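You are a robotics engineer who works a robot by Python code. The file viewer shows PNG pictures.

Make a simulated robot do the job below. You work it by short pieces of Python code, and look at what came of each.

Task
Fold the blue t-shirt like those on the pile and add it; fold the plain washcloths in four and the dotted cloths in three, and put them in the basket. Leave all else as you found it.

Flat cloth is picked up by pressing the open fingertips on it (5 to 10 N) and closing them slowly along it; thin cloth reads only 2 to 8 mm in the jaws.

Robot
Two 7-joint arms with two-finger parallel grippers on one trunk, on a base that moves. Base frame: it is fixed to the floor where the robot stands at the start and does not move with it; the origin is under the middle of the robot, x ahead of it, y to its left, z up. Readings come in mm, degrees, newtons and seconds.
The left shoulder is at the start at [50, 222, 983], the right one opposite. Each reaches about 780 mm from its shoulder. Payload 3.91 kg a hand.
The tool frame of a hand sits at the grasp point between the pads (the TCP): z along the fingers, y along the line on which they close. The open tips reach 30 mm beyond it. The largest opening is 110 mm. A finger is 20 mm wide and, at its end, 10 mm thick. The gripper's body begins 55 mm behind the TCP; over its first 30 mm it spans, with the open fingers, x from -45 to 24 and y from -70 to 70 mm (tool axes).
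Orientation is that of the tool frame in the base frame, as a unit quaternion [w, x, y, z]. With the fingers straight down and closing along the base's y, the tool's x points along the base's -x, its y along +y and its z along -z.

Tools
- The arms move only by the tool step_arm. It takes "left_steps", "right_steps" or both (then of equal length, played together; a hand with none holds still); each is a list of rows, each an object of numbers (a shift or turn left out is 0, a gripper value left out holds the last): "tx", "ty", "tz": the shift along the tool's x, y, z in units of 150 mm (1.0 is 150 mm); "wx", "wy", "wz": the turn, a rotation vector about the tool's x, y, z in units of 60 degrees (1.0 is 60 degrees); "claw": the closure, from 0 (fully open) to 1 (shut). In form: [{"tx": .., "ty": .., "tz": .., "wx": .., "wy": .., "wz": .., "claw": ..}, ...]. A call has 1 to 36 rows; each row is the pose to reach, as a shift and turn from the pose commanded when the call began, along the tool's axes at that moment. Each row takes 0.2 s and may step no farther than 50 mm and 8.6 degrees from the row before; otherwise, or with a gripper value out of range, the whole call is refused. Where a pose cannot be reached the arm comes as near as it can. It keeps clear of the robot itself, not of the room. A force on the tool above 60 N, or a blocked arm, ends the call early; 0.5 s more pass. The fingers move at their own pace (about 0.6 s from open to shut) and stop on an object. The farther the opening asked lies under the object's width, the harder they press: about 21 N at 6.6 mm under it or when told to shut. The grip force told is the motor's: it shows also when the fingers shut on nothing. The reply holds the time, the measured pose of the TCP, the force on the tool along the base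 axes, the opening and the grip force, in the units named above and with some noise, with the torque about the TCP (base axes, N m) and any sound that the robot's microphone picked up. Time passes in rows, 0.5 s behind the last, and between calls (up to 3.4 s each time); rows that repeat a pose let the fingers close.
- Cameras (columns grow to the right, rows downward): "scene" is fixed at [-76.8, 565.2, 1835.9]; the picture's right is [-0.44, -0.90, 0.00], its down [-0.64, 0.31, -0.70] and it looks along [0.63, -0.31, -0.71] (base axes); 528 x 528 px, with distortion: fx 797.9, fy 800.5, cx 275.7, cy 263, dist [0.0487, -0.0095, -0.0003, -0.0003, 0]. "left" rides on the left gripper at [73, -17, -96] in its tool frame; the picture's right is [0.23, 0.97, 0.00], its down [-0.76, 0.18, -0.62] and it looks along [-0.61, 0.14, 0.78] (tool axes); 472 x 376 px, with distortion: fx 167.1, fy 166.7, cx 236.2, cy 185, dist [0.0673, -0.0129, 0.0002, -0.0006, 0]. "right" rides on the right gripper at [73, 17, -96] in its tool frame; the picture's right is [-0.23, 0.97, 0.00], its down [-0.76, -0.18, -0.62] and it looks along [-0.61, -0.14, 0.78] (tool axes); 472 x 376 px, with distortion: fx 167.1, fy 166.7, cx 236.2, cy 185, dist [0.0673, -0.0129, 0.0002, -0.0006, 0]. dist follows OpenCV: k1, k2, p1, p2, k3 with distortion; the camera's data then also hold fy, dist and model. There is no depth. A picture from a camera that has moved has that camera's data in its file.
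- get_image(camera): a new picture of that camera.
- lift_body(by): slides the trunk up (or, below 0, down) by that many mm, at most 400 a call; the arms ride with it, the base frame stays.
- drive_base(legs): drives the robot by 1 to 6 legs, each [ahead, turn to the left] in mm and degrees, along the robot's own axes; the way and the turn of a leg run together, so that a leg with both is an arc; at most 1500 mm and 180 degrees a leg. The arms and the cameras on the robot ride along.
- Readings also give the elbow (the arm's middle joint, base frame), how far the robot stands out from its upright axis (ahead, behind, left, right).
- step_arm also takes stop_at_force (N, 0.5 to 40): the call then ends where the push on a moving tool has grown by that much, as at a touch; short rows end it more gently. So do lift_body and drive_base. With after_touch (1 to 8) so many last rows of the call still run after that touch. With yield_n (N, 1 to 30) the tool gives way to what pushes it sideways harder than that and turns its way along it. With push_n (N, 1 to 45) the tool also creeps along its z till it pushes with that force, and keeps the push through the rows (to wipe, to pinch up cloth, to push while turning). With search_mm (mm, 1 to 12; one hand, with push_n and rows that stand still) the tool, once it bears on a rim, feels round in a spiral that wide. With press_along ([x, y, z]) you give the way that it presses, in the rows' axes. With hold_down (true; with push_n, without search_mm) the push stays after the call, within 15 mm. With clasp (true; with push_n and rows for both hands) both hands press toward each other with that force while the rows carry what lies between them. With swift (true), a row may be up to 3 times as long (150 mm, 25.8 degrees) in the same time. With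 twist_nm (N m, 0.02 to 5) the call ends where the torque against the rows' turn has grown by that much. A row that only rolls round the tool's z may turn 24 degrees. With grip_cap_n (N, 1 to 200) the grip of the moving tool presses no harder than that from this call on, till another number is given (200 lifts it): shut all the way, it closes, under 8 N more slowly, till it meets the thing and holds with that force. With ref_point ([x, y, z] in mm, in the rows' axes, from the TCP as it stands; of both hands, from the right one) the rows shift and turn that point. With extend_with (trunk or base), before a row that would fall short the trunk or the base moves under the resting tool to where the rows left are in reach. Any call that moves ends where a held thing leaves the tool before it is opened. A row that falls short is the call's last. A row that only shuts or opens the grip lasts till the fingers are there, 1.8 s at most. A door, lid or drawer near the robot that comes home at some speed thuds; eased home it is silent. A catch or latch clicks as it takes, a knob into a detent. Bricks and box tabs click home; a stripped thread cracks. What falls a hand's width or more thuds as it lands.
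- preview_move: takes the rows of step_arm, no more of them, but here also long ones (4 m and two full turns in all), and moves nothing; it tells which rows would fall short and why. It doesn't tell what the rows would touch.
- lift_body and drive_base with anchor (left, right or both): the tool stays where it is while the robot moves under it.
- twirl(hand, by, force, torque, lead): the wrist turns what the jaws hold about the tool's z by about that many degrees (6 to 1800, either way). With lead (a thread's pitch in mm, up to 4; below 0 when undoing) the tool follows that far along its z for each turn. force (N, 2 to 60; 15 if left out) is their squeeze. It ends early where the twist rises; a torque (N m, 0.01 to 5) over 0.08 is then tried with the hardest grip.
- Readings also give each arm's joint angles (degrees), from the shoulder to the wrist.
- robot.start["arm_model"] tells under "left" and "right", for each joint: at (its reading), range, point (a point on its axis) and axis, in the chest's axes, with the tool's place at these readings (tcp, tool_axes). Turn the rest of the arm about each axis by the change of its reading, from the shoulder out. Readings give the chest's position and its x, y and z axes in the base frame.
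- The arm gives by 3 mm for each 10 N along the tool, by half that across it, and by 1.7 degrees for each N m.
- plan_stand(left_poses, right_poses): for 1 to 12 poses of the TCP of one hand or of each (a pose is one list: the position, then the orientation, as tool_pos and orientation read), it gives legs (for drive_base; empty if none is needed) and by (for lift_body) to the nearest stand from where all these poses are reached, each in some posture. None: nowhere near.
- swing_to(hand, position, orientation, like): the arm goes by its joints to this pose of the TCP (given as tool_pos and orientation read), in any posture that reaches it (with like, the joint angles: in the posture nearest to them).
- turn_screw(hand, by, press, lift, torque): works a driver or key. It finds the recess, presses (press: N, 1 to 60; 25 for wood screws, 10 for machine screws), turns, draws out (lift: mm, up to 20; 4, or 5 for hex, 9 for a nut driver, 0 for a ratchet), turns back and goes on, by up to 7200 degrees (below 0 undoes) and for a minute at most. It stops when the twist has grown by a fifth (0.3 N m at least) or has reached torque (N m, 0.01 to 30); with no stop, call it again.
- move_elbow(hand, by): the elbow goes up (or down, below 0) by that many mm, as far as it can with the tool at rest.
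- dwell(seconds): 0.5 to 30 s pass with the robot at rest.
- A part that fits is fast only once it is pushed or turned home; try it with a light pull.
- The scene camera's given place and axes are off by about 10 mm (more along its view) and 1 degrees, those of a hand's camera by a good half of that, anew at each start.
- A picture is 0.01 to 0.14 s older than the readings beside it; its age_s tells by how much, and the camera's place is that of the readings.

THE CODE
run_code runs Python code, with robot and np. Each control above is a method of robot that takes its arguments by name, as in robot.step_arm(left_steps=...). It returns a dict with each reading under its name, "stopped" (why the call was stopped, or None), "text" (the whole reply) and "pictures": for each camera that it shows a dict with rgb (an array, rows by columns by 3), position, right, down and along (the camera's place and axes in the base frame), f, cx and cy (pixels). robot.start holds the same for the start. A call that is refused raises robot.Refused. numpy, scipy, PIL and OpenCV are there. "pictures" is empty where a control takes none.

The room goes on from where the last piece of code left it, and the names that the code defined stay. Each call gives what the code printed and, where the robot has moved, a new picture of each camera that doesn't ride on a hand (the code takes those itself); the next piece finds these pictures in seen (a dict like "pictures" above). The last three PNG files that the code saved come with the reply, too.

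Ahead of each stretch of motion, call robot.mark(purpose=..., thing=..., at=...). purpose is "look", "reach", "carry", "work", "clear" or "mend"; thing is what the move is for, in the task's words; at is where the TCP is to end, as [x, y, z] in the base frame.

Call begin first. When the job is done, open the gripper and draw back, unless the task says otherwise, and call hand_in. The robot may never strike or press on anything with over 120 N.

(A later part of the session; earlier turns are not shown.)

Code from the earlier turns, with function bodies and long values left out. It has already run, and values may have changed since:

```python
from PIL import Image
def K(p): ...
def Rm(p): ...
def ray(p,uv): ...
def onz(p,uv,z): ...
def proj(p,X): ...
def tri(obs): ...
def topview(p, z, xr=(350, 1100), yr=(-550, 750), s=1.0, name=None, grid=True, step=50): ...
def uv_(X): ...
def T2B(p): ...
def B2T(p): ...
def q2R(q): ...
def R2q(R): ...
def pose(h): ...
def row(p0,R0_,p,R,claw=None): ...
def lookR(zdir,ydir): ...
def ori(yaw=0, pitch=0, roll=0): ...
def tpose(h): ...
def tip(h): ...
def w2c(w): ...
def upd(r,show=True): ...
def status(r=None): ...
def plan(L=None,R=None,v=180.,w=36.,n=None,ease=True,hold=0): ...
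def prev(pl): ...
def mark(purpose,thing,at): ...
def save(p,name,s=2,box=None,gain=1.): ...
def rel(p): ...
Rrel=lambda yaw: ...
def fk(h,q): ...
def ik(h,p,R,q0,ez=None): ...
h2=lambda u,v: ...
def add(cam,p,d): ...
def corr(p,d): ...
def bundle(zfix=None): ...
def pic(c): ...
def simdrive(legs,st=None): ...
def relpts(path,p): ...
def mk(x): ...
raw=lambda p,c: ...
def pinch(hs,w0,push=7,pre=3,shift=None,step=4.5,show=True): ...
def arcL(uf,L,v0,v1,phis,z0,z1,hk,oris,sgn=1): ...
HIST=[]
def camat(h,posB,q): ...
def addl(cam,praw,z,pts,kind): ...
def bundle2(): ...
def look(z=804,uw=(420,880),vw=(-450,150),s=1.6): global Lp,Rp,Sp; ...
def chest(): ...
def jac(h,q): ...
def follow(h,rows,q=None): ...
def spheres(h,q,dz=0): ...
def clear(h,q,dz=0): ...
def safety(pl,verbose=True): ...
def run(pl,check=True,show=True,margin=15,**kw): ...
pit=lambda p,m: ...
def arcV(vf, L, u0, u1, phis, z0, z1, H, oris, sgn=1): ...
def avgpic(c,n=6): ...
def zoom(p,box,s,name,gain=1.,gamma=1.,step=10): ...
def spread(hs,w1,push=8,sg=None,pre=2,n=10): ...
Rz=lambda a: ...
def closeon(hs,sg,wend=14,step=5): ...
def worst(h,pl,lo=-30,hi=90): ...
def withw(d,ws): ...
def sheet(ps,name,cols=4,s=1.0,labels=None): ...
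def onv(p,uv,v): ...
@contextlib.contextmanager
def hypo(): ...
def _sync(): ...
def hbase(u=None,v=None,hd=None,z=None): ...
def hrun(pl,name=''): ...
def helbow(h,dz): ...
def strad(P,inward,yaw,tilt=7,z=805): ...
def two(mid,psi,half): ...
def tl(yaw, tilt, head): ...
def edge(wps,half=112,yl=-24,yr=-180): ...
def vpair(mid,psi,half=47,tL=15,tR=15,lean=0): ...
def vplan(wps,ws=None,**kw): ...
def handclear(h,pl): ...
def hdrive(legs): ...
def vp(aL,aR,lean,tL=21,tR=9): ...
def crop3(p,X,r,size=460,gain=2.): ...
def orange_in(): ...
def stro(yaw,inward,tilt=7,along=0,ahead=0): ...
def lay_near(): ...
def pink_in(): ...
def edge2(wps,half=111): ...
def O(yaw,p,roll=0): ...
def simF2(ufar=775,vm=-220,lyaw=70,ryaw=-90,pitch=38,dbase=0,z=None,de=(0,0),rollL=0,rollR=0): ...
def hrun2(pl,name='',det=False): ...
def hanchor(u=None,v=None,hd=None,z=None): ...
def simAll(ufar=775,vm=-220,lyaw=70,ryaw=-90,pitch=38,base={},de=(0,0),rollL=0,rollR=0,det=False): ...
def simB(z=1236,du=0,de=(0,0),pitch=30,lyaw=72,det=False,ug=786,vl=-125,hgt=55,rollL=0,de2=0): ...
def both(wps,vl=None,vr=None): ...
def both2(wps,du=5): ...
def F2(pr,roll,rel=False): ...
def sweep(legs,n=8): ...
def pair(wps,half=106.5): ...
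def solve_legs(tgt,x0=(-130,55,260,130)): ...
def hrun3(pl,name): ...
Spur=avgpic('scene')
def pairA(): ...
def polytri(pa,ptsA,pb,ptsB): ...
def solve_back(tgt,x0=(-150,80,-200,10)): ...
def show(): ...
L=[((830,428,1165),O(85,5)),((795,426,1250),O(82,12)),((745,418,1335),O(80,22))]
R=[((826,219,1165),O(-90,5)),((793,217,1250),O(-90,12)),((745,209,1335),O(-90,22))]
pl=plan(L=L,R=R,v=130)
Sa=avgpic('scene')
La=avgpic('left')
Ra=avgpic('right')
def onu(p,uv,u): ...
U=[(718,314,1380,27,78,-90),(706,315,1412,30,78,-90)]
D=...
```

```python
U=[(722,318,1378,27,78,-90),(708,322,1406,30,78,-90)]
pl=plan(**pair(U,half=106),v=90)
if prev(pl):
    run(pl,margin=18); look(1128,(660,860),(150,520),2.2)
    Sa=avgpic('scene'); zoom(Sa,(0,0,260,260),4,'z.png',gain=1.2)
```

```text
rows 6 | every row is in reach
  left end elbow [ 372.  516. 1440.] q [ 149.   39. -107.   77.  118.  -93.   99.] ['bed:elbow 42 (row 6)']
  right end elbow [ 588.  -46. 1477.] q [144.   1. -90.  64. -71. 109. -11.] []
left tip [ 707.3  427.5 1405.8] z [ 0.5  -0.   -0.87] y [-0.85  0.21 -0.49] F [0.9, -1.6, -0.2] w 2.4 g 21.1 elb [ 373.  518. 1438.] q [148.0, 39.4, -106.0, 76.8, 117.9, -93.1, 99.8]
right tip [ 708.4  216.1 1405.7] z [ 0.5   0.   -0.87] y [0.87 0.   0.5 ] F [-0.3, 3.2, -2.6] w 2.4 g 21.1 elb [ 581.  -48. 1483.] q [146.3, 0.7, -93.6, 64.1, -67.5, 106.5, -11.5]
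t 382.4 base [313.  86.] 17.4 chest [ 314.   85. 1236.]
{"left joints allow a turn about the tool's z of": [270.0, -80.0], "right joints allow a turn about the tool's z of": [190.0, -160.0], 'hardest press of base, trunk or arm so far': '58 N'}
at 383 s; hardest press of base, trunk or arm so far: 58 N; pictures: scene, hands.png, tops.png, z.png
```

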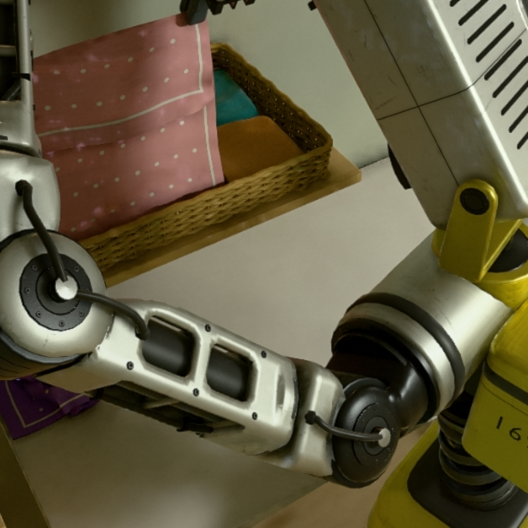

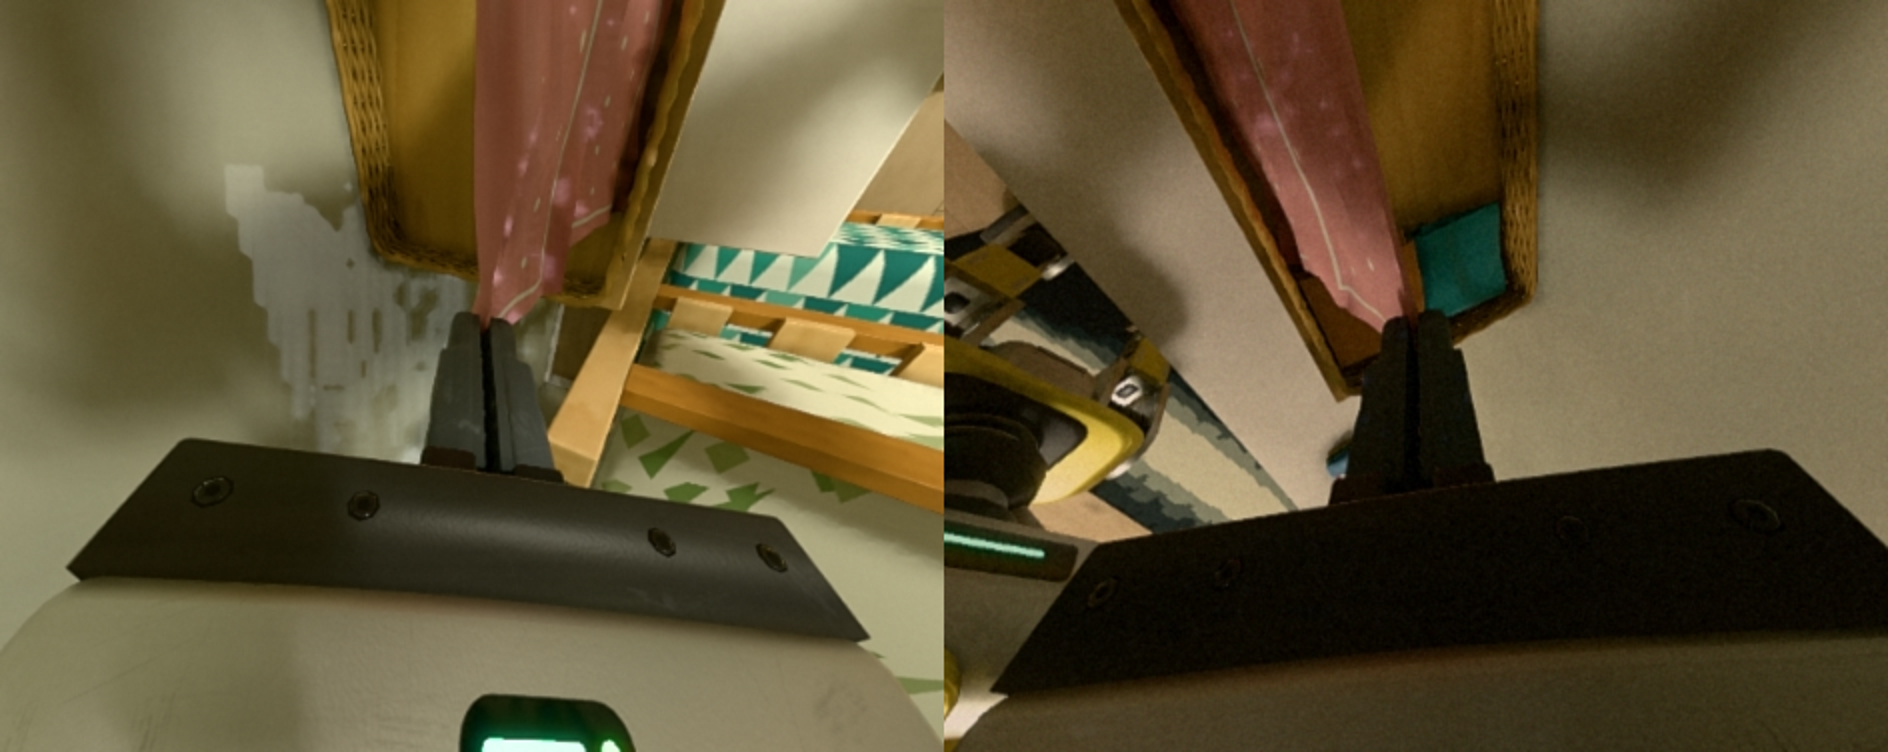

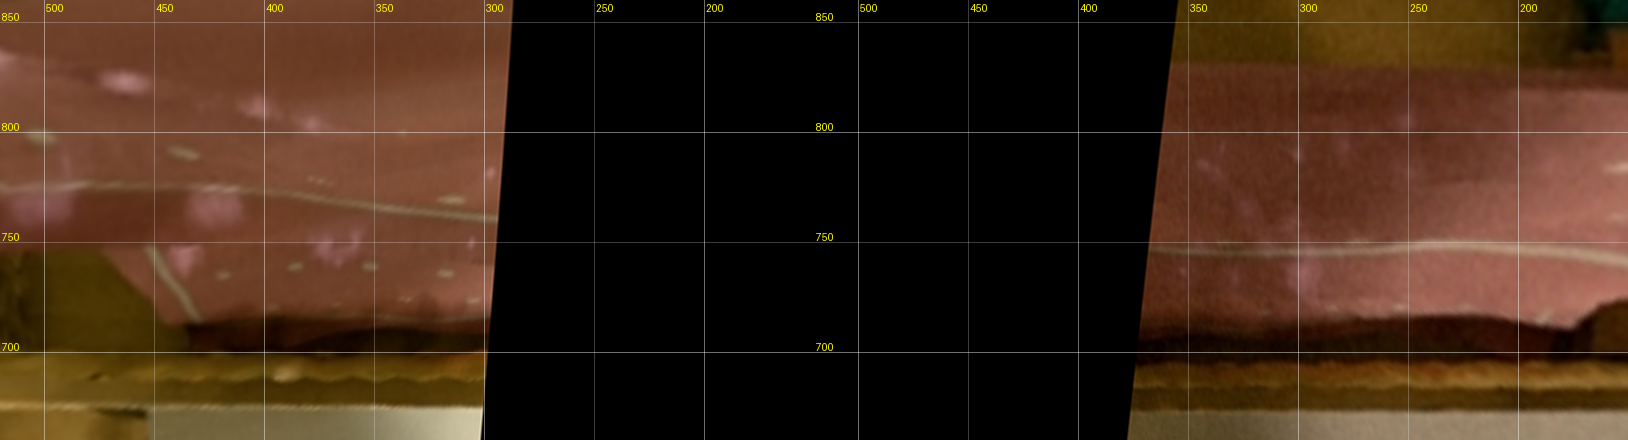

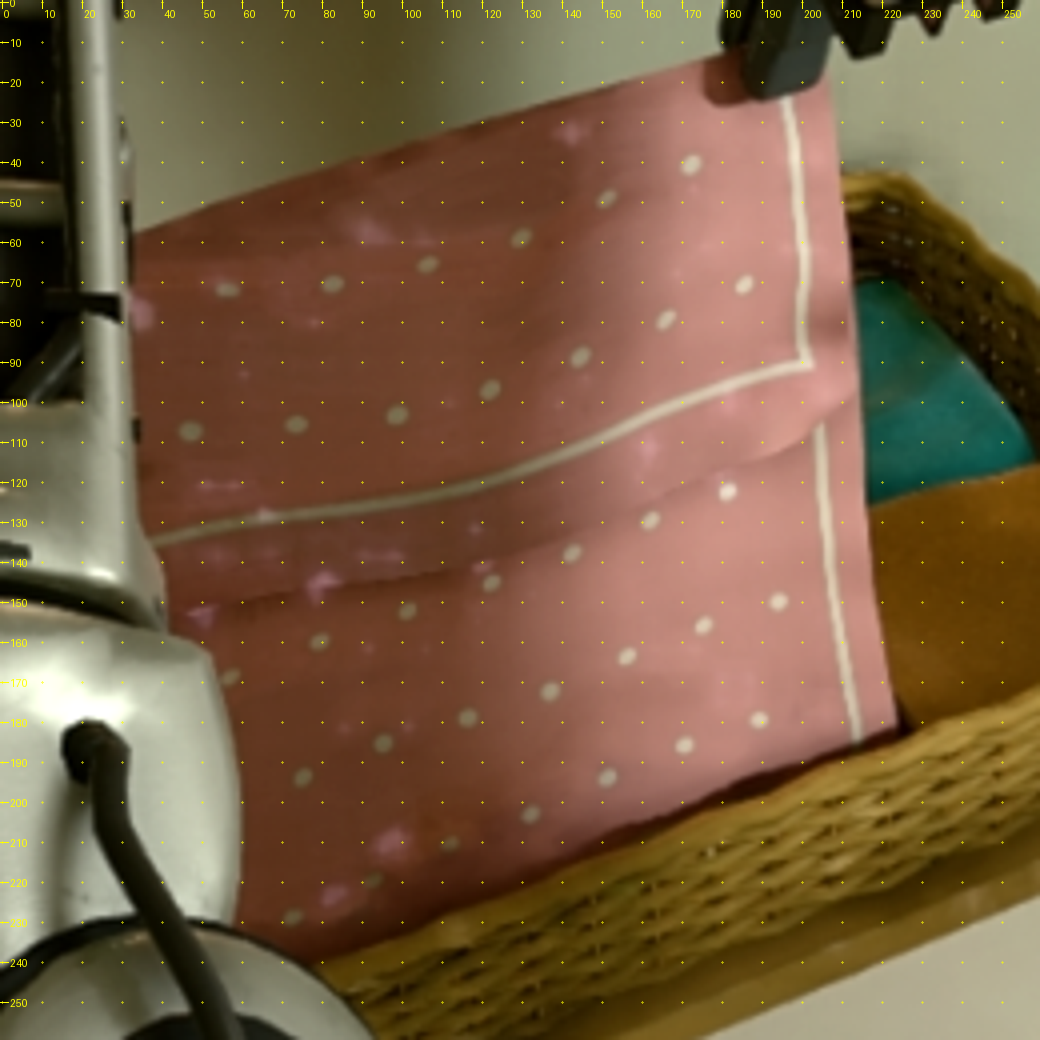

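```python
D=[(712,323,1391,30,78,-90),(752,324,1373,28,78,-90),(802,325,1348,26,80,-90),(845,325,1312,24,80,-90),(860,325,1262,20,82,-90)]
pl=plan(**pair(D,half=106),v=100)
if prev(pl):
    mark('mend','pink dotted cloth',(722,325,1136))
    run(pl,margin=18); look(1128,(660,900),(150,520),2.2)
    Sa=avgpic('scene'); zoom(Sa,(0,0,260,260),4,'z.png',gain=1.2)
```

```text
rows 13 | every row is in reach
  left end elbow [ 509.  457. 1387.] q [ 123.   19. -111.   47.  116.  -85.   91.] ['bed:elbow 36 (row 2)']
  right end elbow [ 663.  -33. 1399.] q [ 124.    2. -103.   53.  -75.   94.  -25.] []
left tip [ 861.5  431.8 1261.7] z [ 0.35  0.   -0.94] y [-0.93  0.14 -0.34] F [1.5, -3.5, 2.0] w 2.4 g 21.1 elb [ 509.  458. 1387.] q [122.9, 18.6, -111.1, 46.8, 115.8, -84.3, 91.1]
right tip [ 859.7  218.6 1261.5] z [ 0.35 -0.   -0.94] y [0.94 0.   0.35] F [-1.1, 3.6, 0.9] w 2.4 g 21.4 elb [ 664.  -35. 1398.] q [123.6, 2.8, -101.9, 54.2, -75.8, 93.9, -24.4]
t 386.4 base [313.  86.] 17.4 chest [ 314.   85. 1236.]
{"left joints allow a turn about the tool's z of": [260.0, -80.0], "right joints allow a turn about the tool's z of": [200.0, -140.0], 'hardest press of base, trunk or arm so far': '58 N'}
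at 387 s; hardest press of base, trunk or arm so far: 58 N; pictures: scene, hands.png, tops.png, z.png
```

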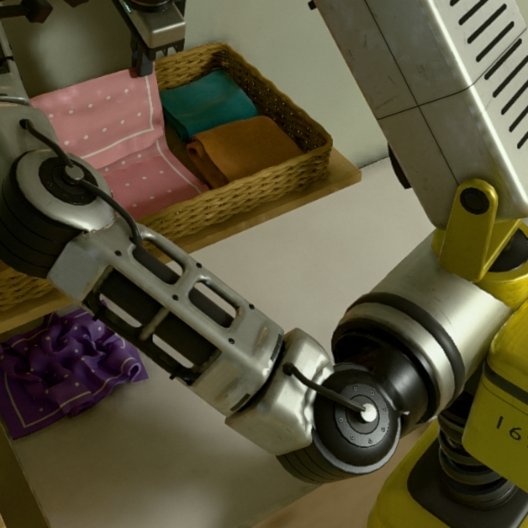

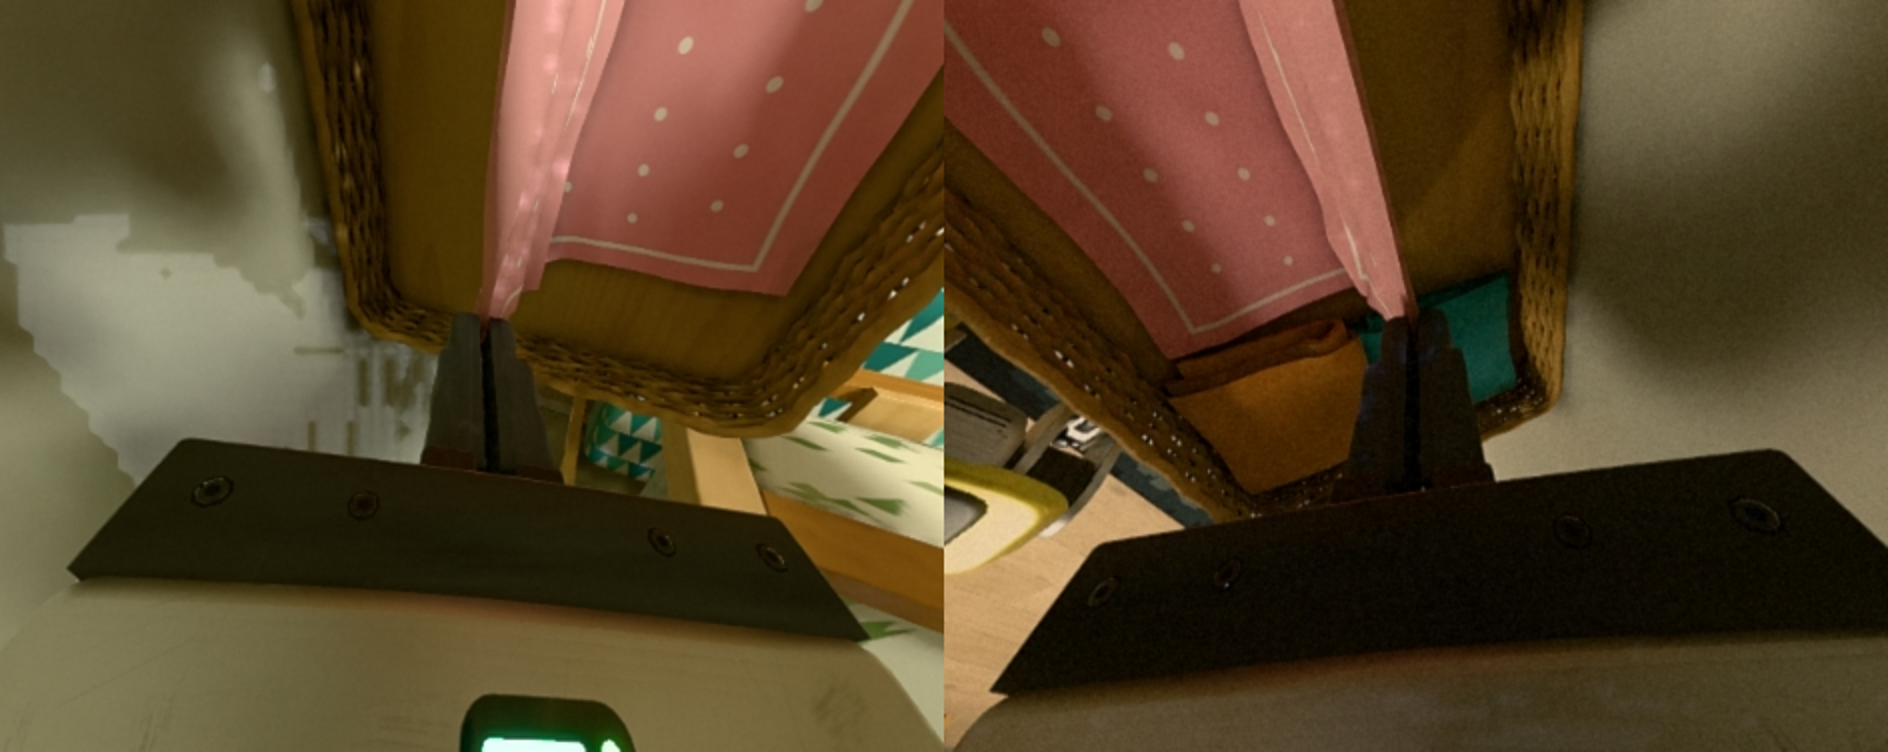

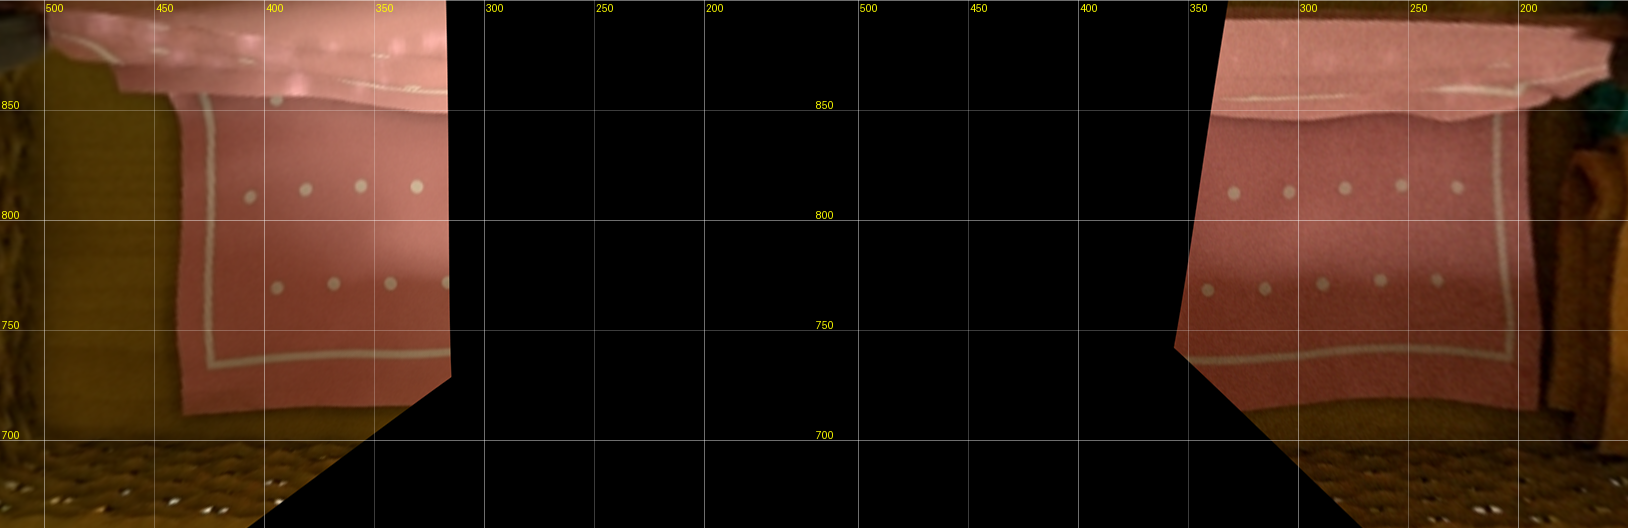

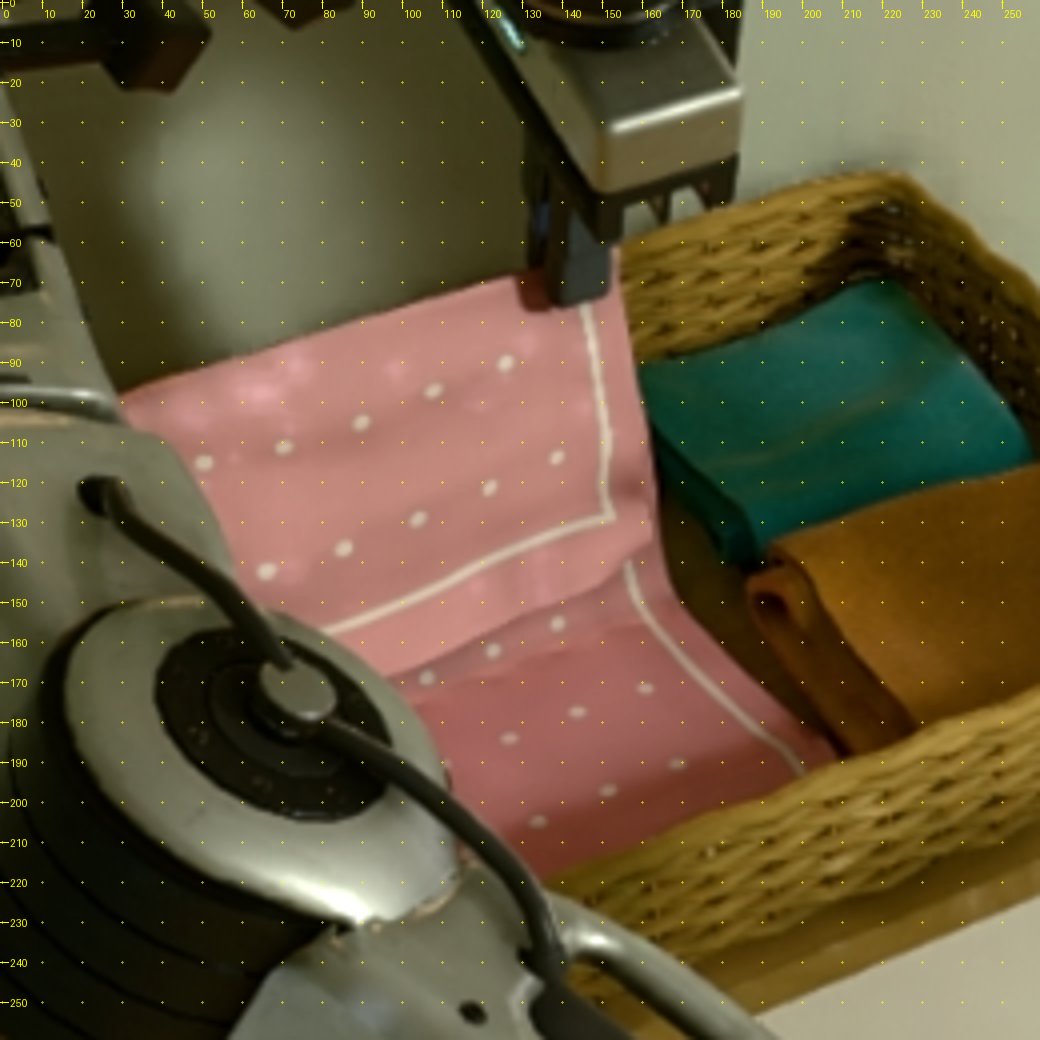

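```python
W=[(872,1248,19,0),(845,1239,16,2),(812,1231,12,4),(780,1219,7,6),(755,1198,1,8),(736,1168,-5,8),(725,1137,-8,8)]
L=[((u,431-dv,z-6*min(1,(z-1137)/60)),O(min(88,82+i),p)) for i,(u,z,p,dv) in enumerate(W)]
R=[((u,219-dv,z),O(-90,p)) for u,z,p,dv in W]
pl=plan(L=L,R=R,v=70,w=20); [handclear(h,pl) for h in('left','right')]
if prev(pl):
    run(pl,margin=18); look(1134,(660,900),(150,520),2.2)
    Sa=avgpic('scene'); zoom(Sa,(0,40,260,300),4,'z.png',gain=1.2)
```

```text
left hand to basket {'front': (14, 17), 'left': (42, 17)}
   right hand to basket {'front': (15, 17)}
rows 17 | every row is in reach
  left end elbow [ 480.  509. 1364.] q [ 121.   30. -118.   76.  121.  -94.  109.] ['basketfront:hand 35 (row 17)', 'bed:elbow 49 (row 17)']
  right end elbow [ 701.  -73. 1344.] q [112.  12. -98.  79. -60.  92.  -7.] ['basketfront:hand 35 (row 17)']
left tip [ 723.9  422.8 1138.6] z [-0.14 -0.   -0.99] y [-0.99  0.04  0.14] F [0.5, 0.0, 4.0] w 2.4 g 21.0 elb [ 481.  509. 1365.] q [120.9, 30.2, -118.4, 75.5, 121.5, -94.1, 108.6]
right tip [ 724.5  210.9 1139.4] z [-0.14 -0.   -0.99] y [ 0.99 -0.   -0.14] F [-0.3, 3.3, 3.6] w 2.4 g 21.0 elb [ 701.  -72. 1346.] q [112.4, 11.6, -98.7, 78.7, -59.5, 91.8, -7.1]
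t 391.2 base [313.  86.] 17.4 chest [ 313.   85. 1236.]
{"left joints allow a turn about the tool's z of": [280.0, -70.0], "right joints allow a turn about the tool's z of": [210.0, -170.0], 'hardest press of base, trunk or arm so far': '58 N'}
at 391 s; hardest press of base, trunk or arm so far: 58 N; pictures: scene, hands.png, tops.png, z.png
```

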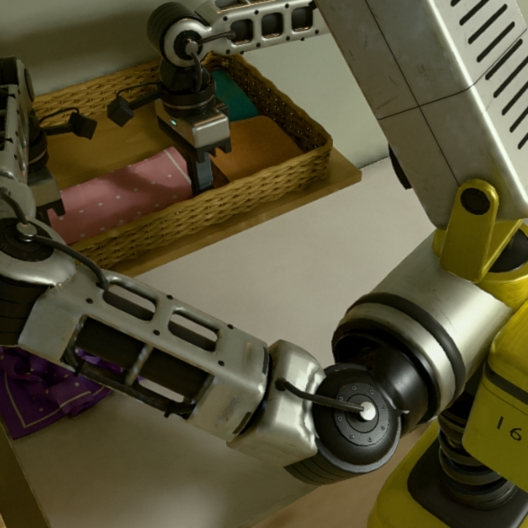

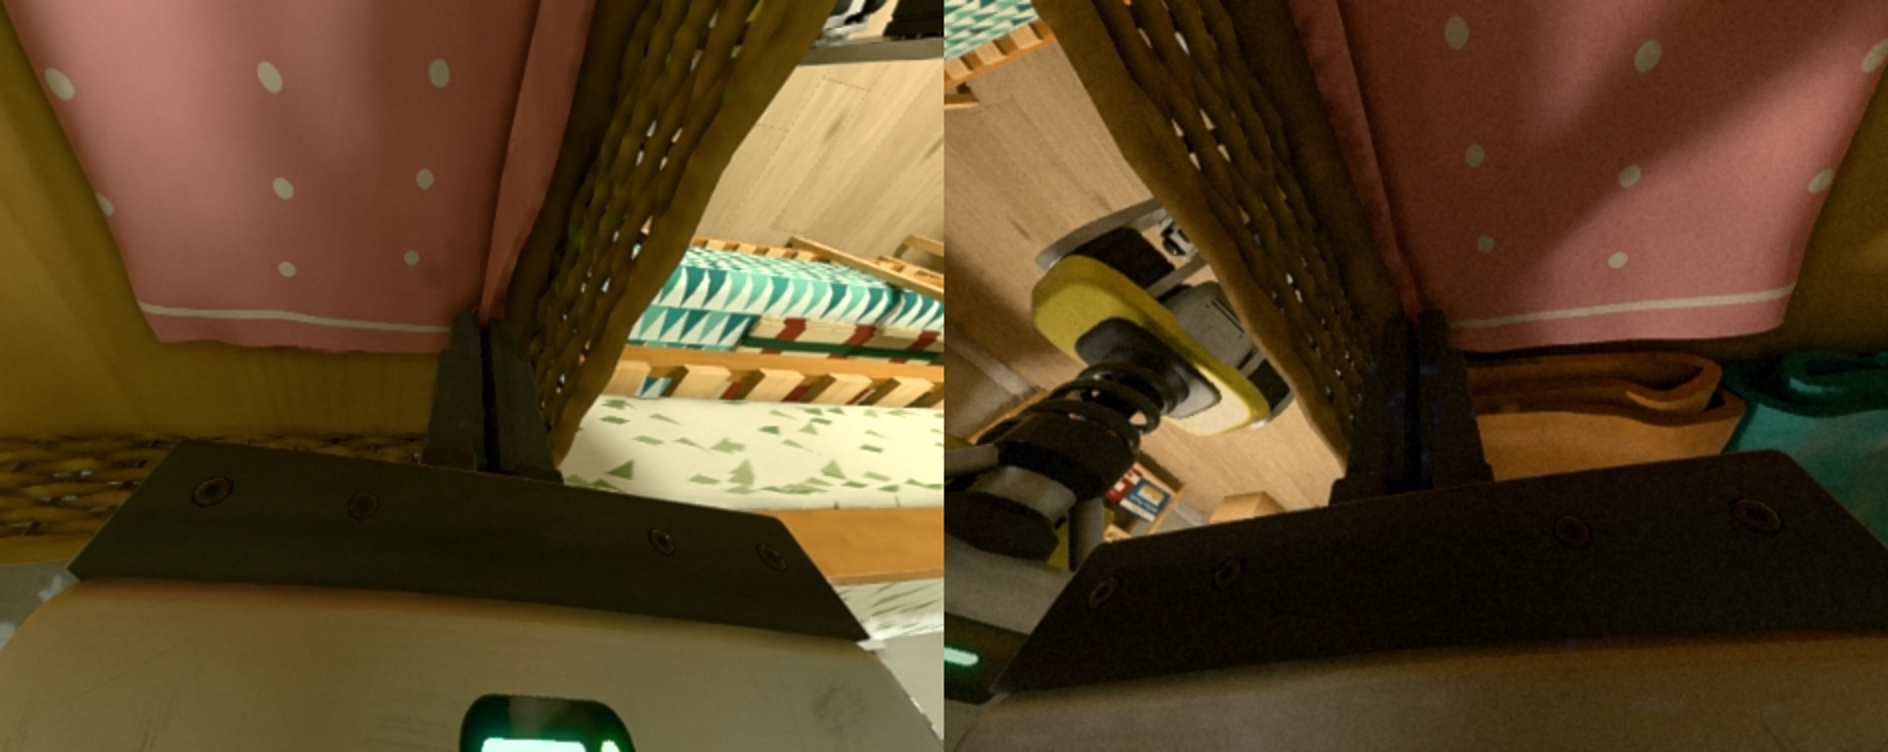

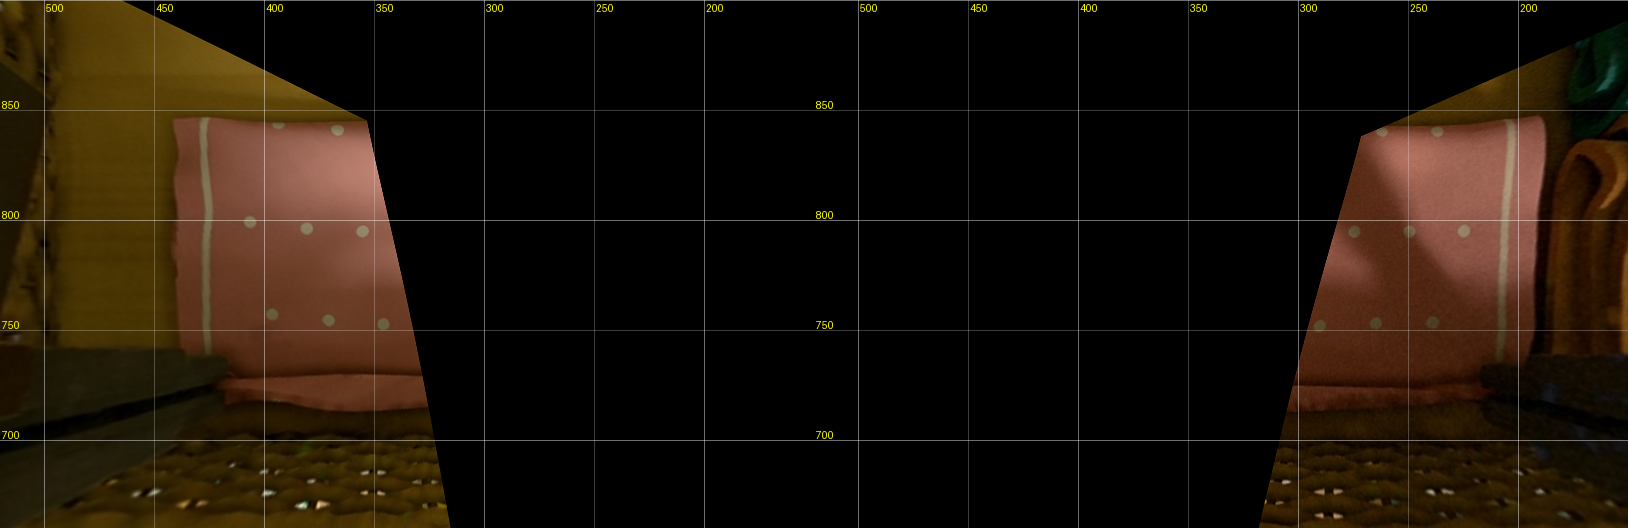

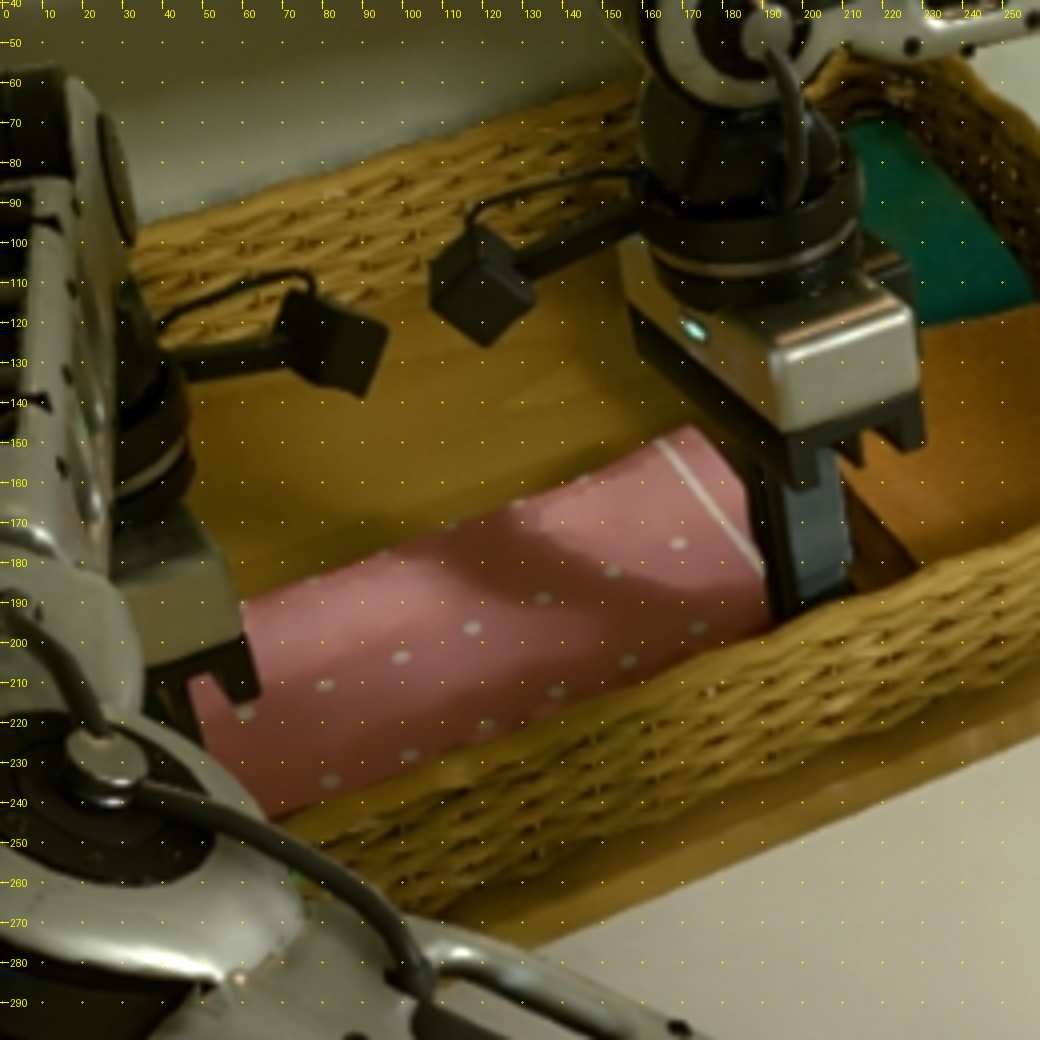

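```python
mark('clear','pink dotted cloth',(745,317,1215))
L=[((722,423,1138),O(88,-8),11),((724,423,1160),O(88,-6),12),((748,423,1215),O(85,6),30)]
R=[((722.5,211,1138),O(-90,-8),11),((724,211,1160),O(-90,-6),12),((748,211,1215),O(-90,6),30)]
pl=plan(L=L,R=R,v=60,w=20); [handclear(h,pl) for h in('left','right')]
if prev(pl):
    run(pl,margin=18); look(1136,(660,900),(150,520),2.2)
    Sa=avgpic('scene'); zoom(Sa,(0,40,260,300),4,'z.png',gain=1.2)
```

```text
left hand to basket {'front': (7, 1), 'left': (43, 1)}
   right hand to basket {'front': (7, 1)}
rows 9 | every row is in reach
  left end elbow [ 454.  512. 1392.] q [ 129.   33. -114.   76.  119.  -91.  107.] ['basketfront:hand 36 (row 1)', 'bed:elbow 45 (row 6)']
  right end elbow [ 676.  -71. 1394.] q [123.  10. -98.  77. -64.  95.  -7.] ['basketfront:hand 36 (row 1)']
left tip [ 747.1  424.  1214.6] z [ 0.11  0.   -0.99] y [-0.99  0.08 -0.11] F [0.9, 1.0, 1.3] w 28.4 g 0.1 elb [ 452.  514. 1392.] q [128.7, 33.0, -114.3, 76.9, 118.8, -90.5, 106.8]
right tip [ 748.2  210.2 1214.3] z [ 0.1   0.   -0.99] y [ 0.99 -0.    0.1 ] F [0.0, 1.5, 0.1] w 28.7 g 0.2 elb [ 675.  -72. 1395.] q [123.2, 10.3, -98.3, 77.5, -63.8, 94.5, -7.3]
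t 394.2 base [313.  86.] 17.4 chest [ 313.   85. 1236.]
{"left joints allow a turn about the tool's z of": [280.0, -70.0], "right joints allow a turn about the tool's z of": [200.0, -170.0], 'hardest press of base, trunk or arm so far': '58 N'}
at 394 s; hardest press of base, trunk or arm so far: 58 N; pictures: scene, hands.png, tops.png, z.png
```

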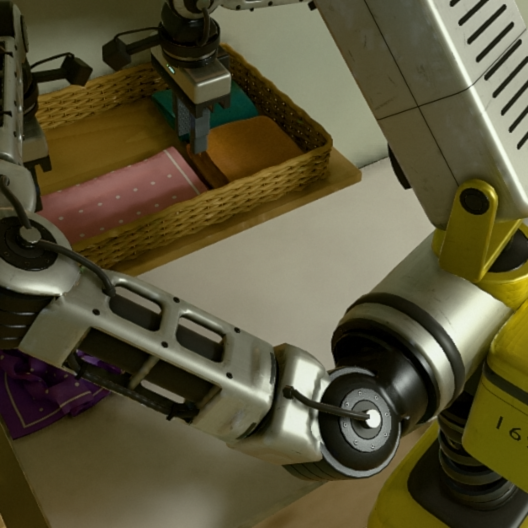

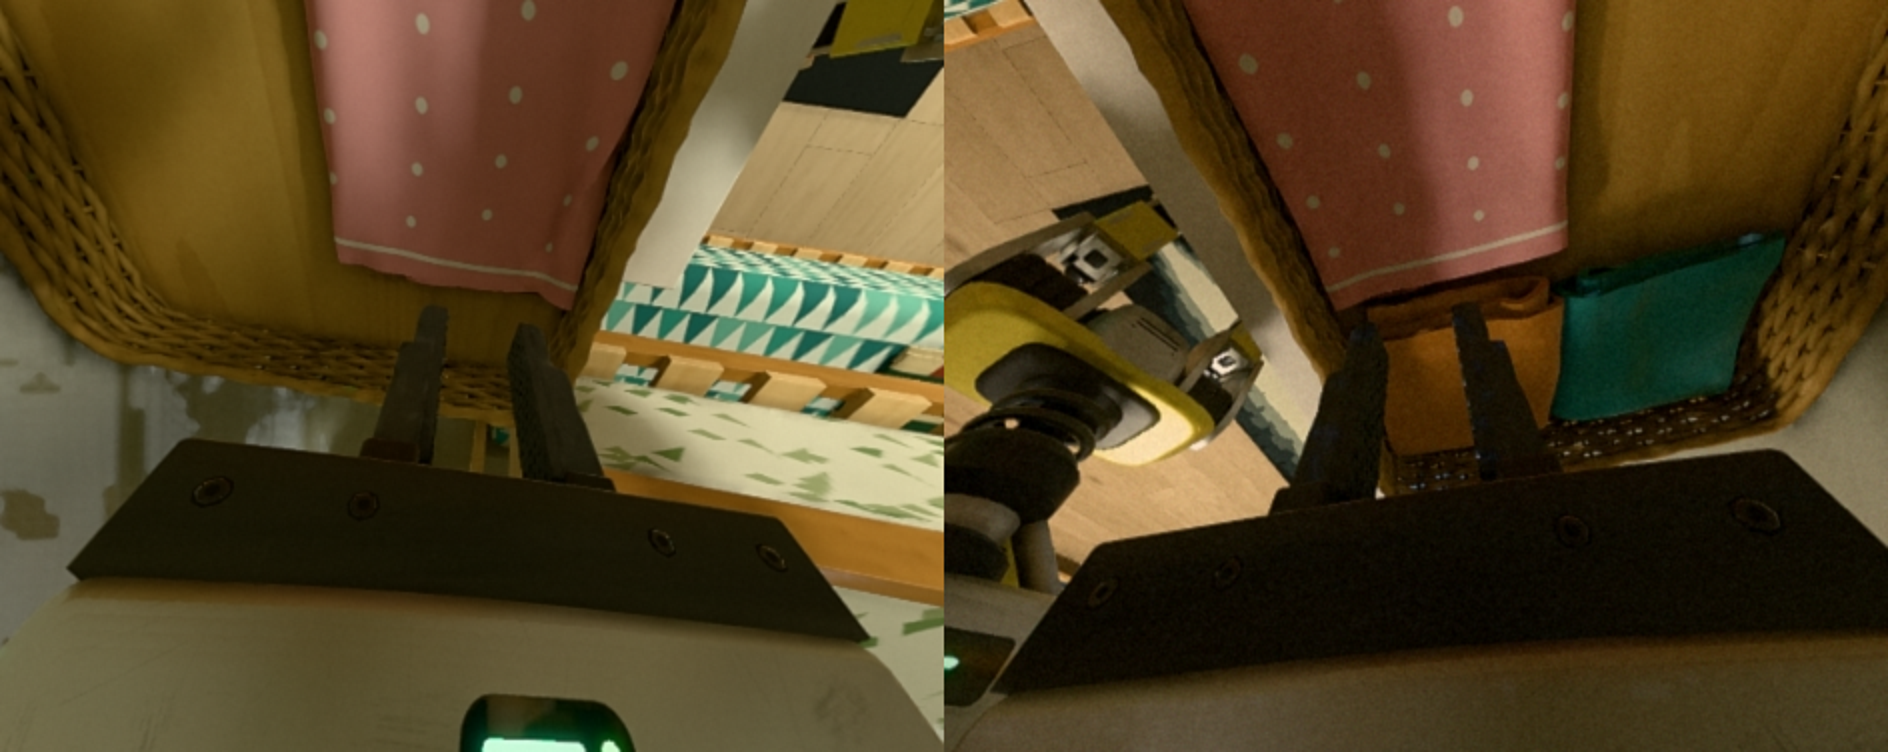

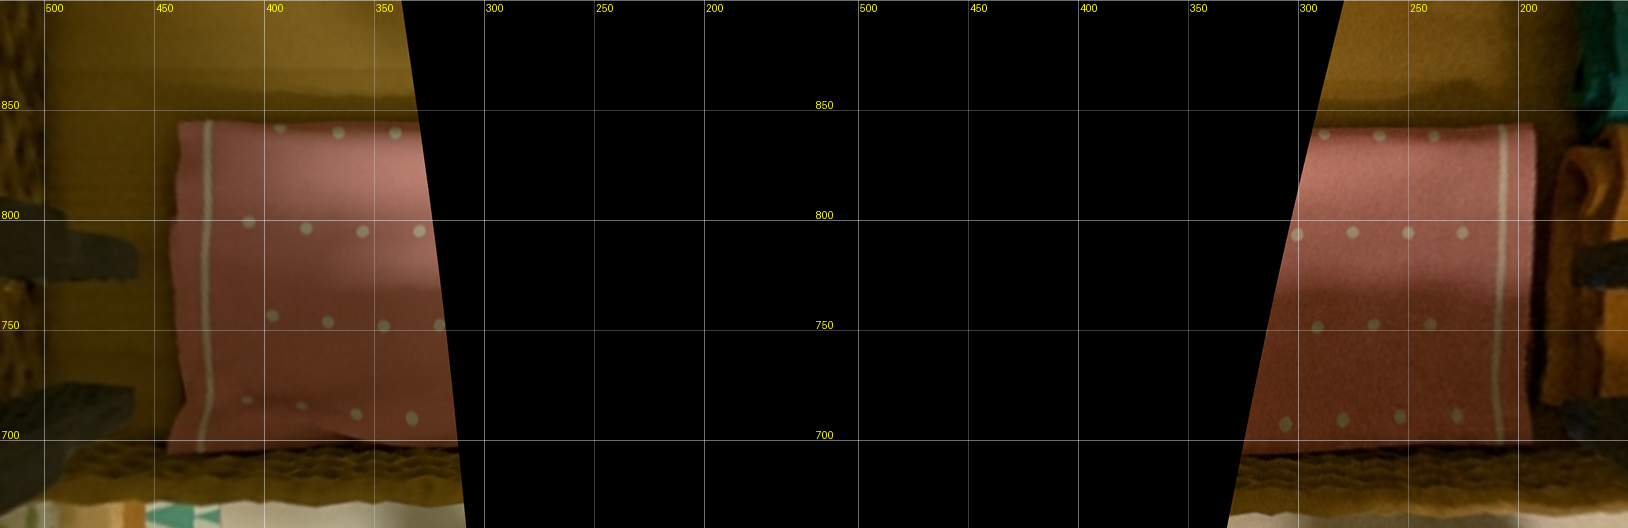

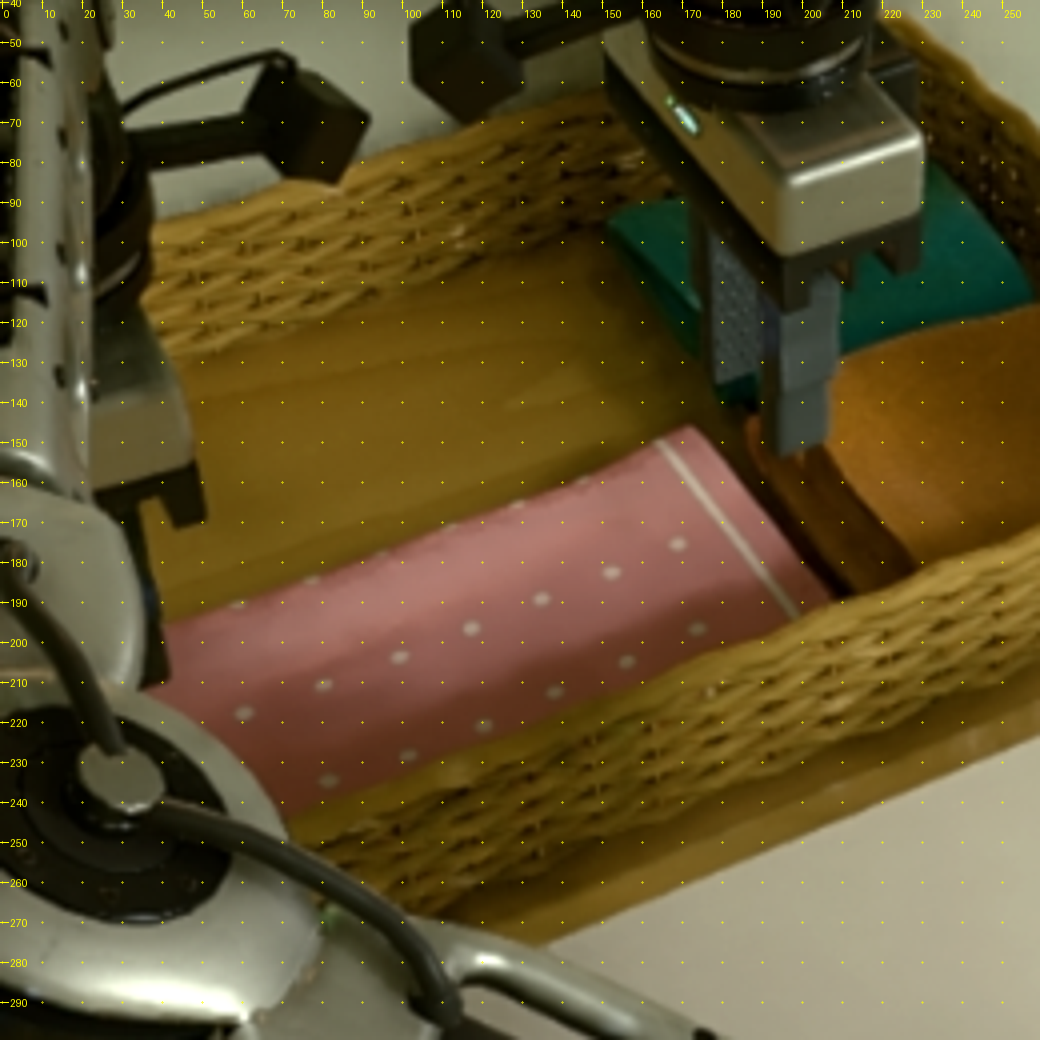

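```python
S0=dict(Spur); S0['rgb']=(np.clip(Spur['rgb']/255.*2.2,0,1)**.8*255).astype(np.uint8)
topview(S0,804,(690,1000),(260,600),3.2,'z.png')
zoom(Spur,(0,285,165,450),6,'z2.png',gain=2.2,gamma=.8)
```

```text
at 394 s; hardest press of base, trunk or arm so far: 58 N; pictures: z.png, z2.png
```

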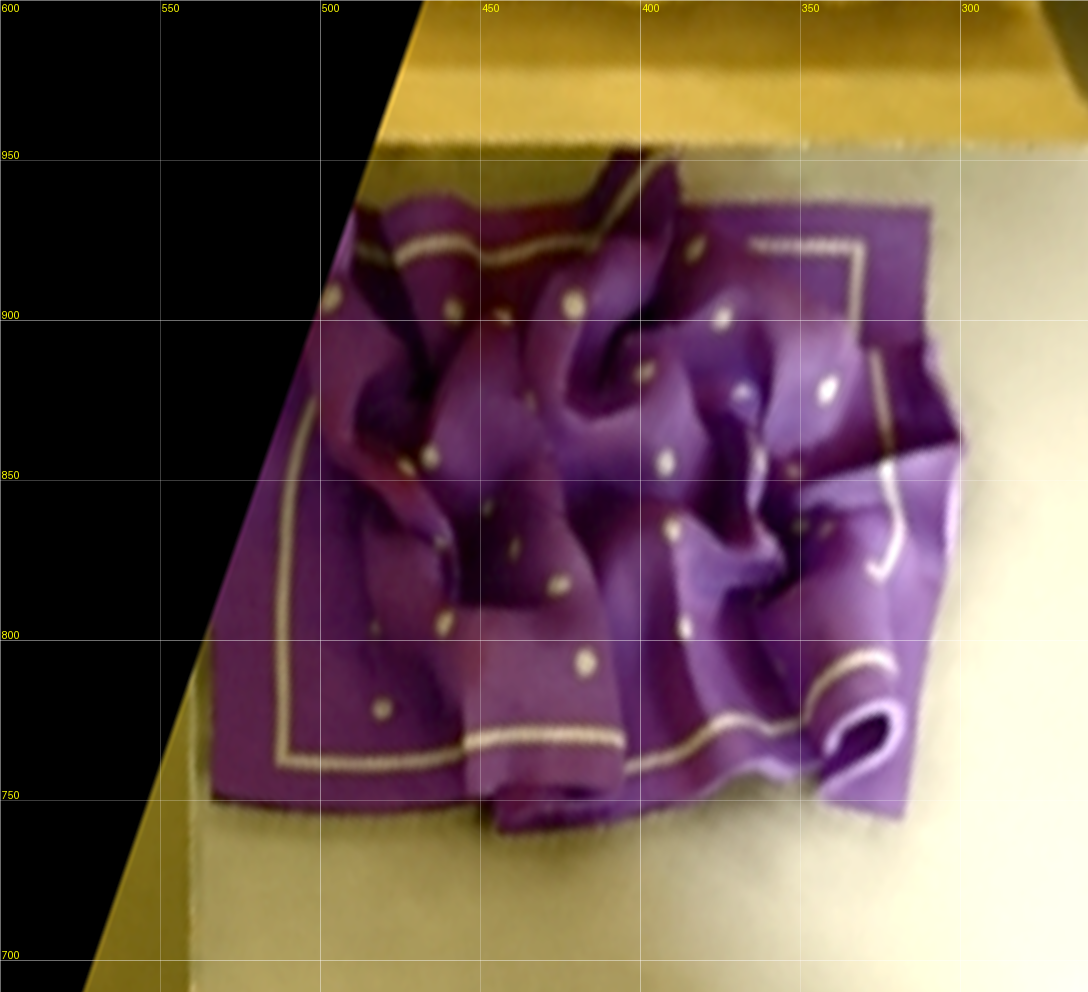

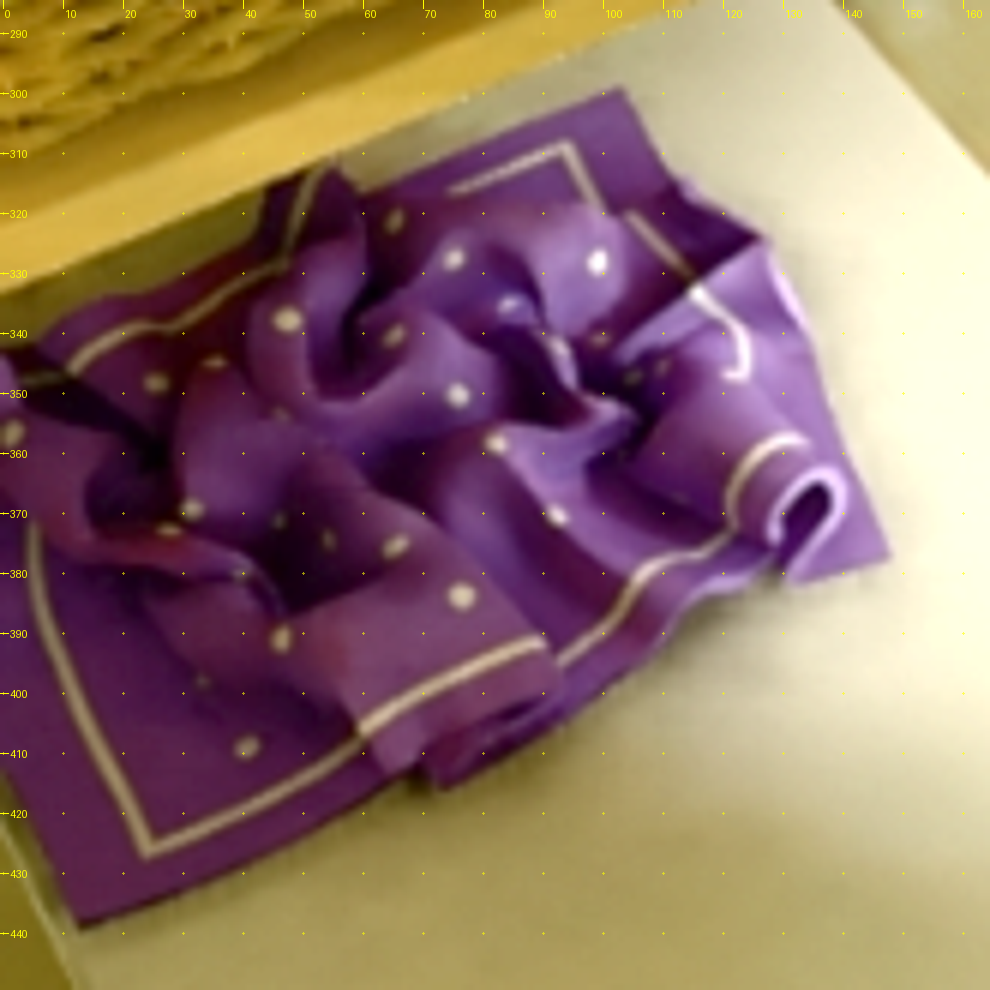

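```python
H1=[h for h in HIST if abs(h['t']-391.2)<.3][0]['right']; H2=HIST[-1]['right']; H3=[h for h in HIST if abs(h['t']-386.4)<.3][0]['right']; H4=[h for h in HIST if abs(h['t']-364.9)<.3][0]['right']
zoom(H1,(0,90,200,300),5,'z.png',gain=1.4); zoom(H2,(0,90,200,300),5,'z2.png',gain=1.4); zoom(H4,(0,90,200,300),5,'z3.png',gain=1.4)
```

```text
at 394 s; hardest press of base, trunk or arm so far: 58 N; pictures: z.png, z2.png, z3.png
```

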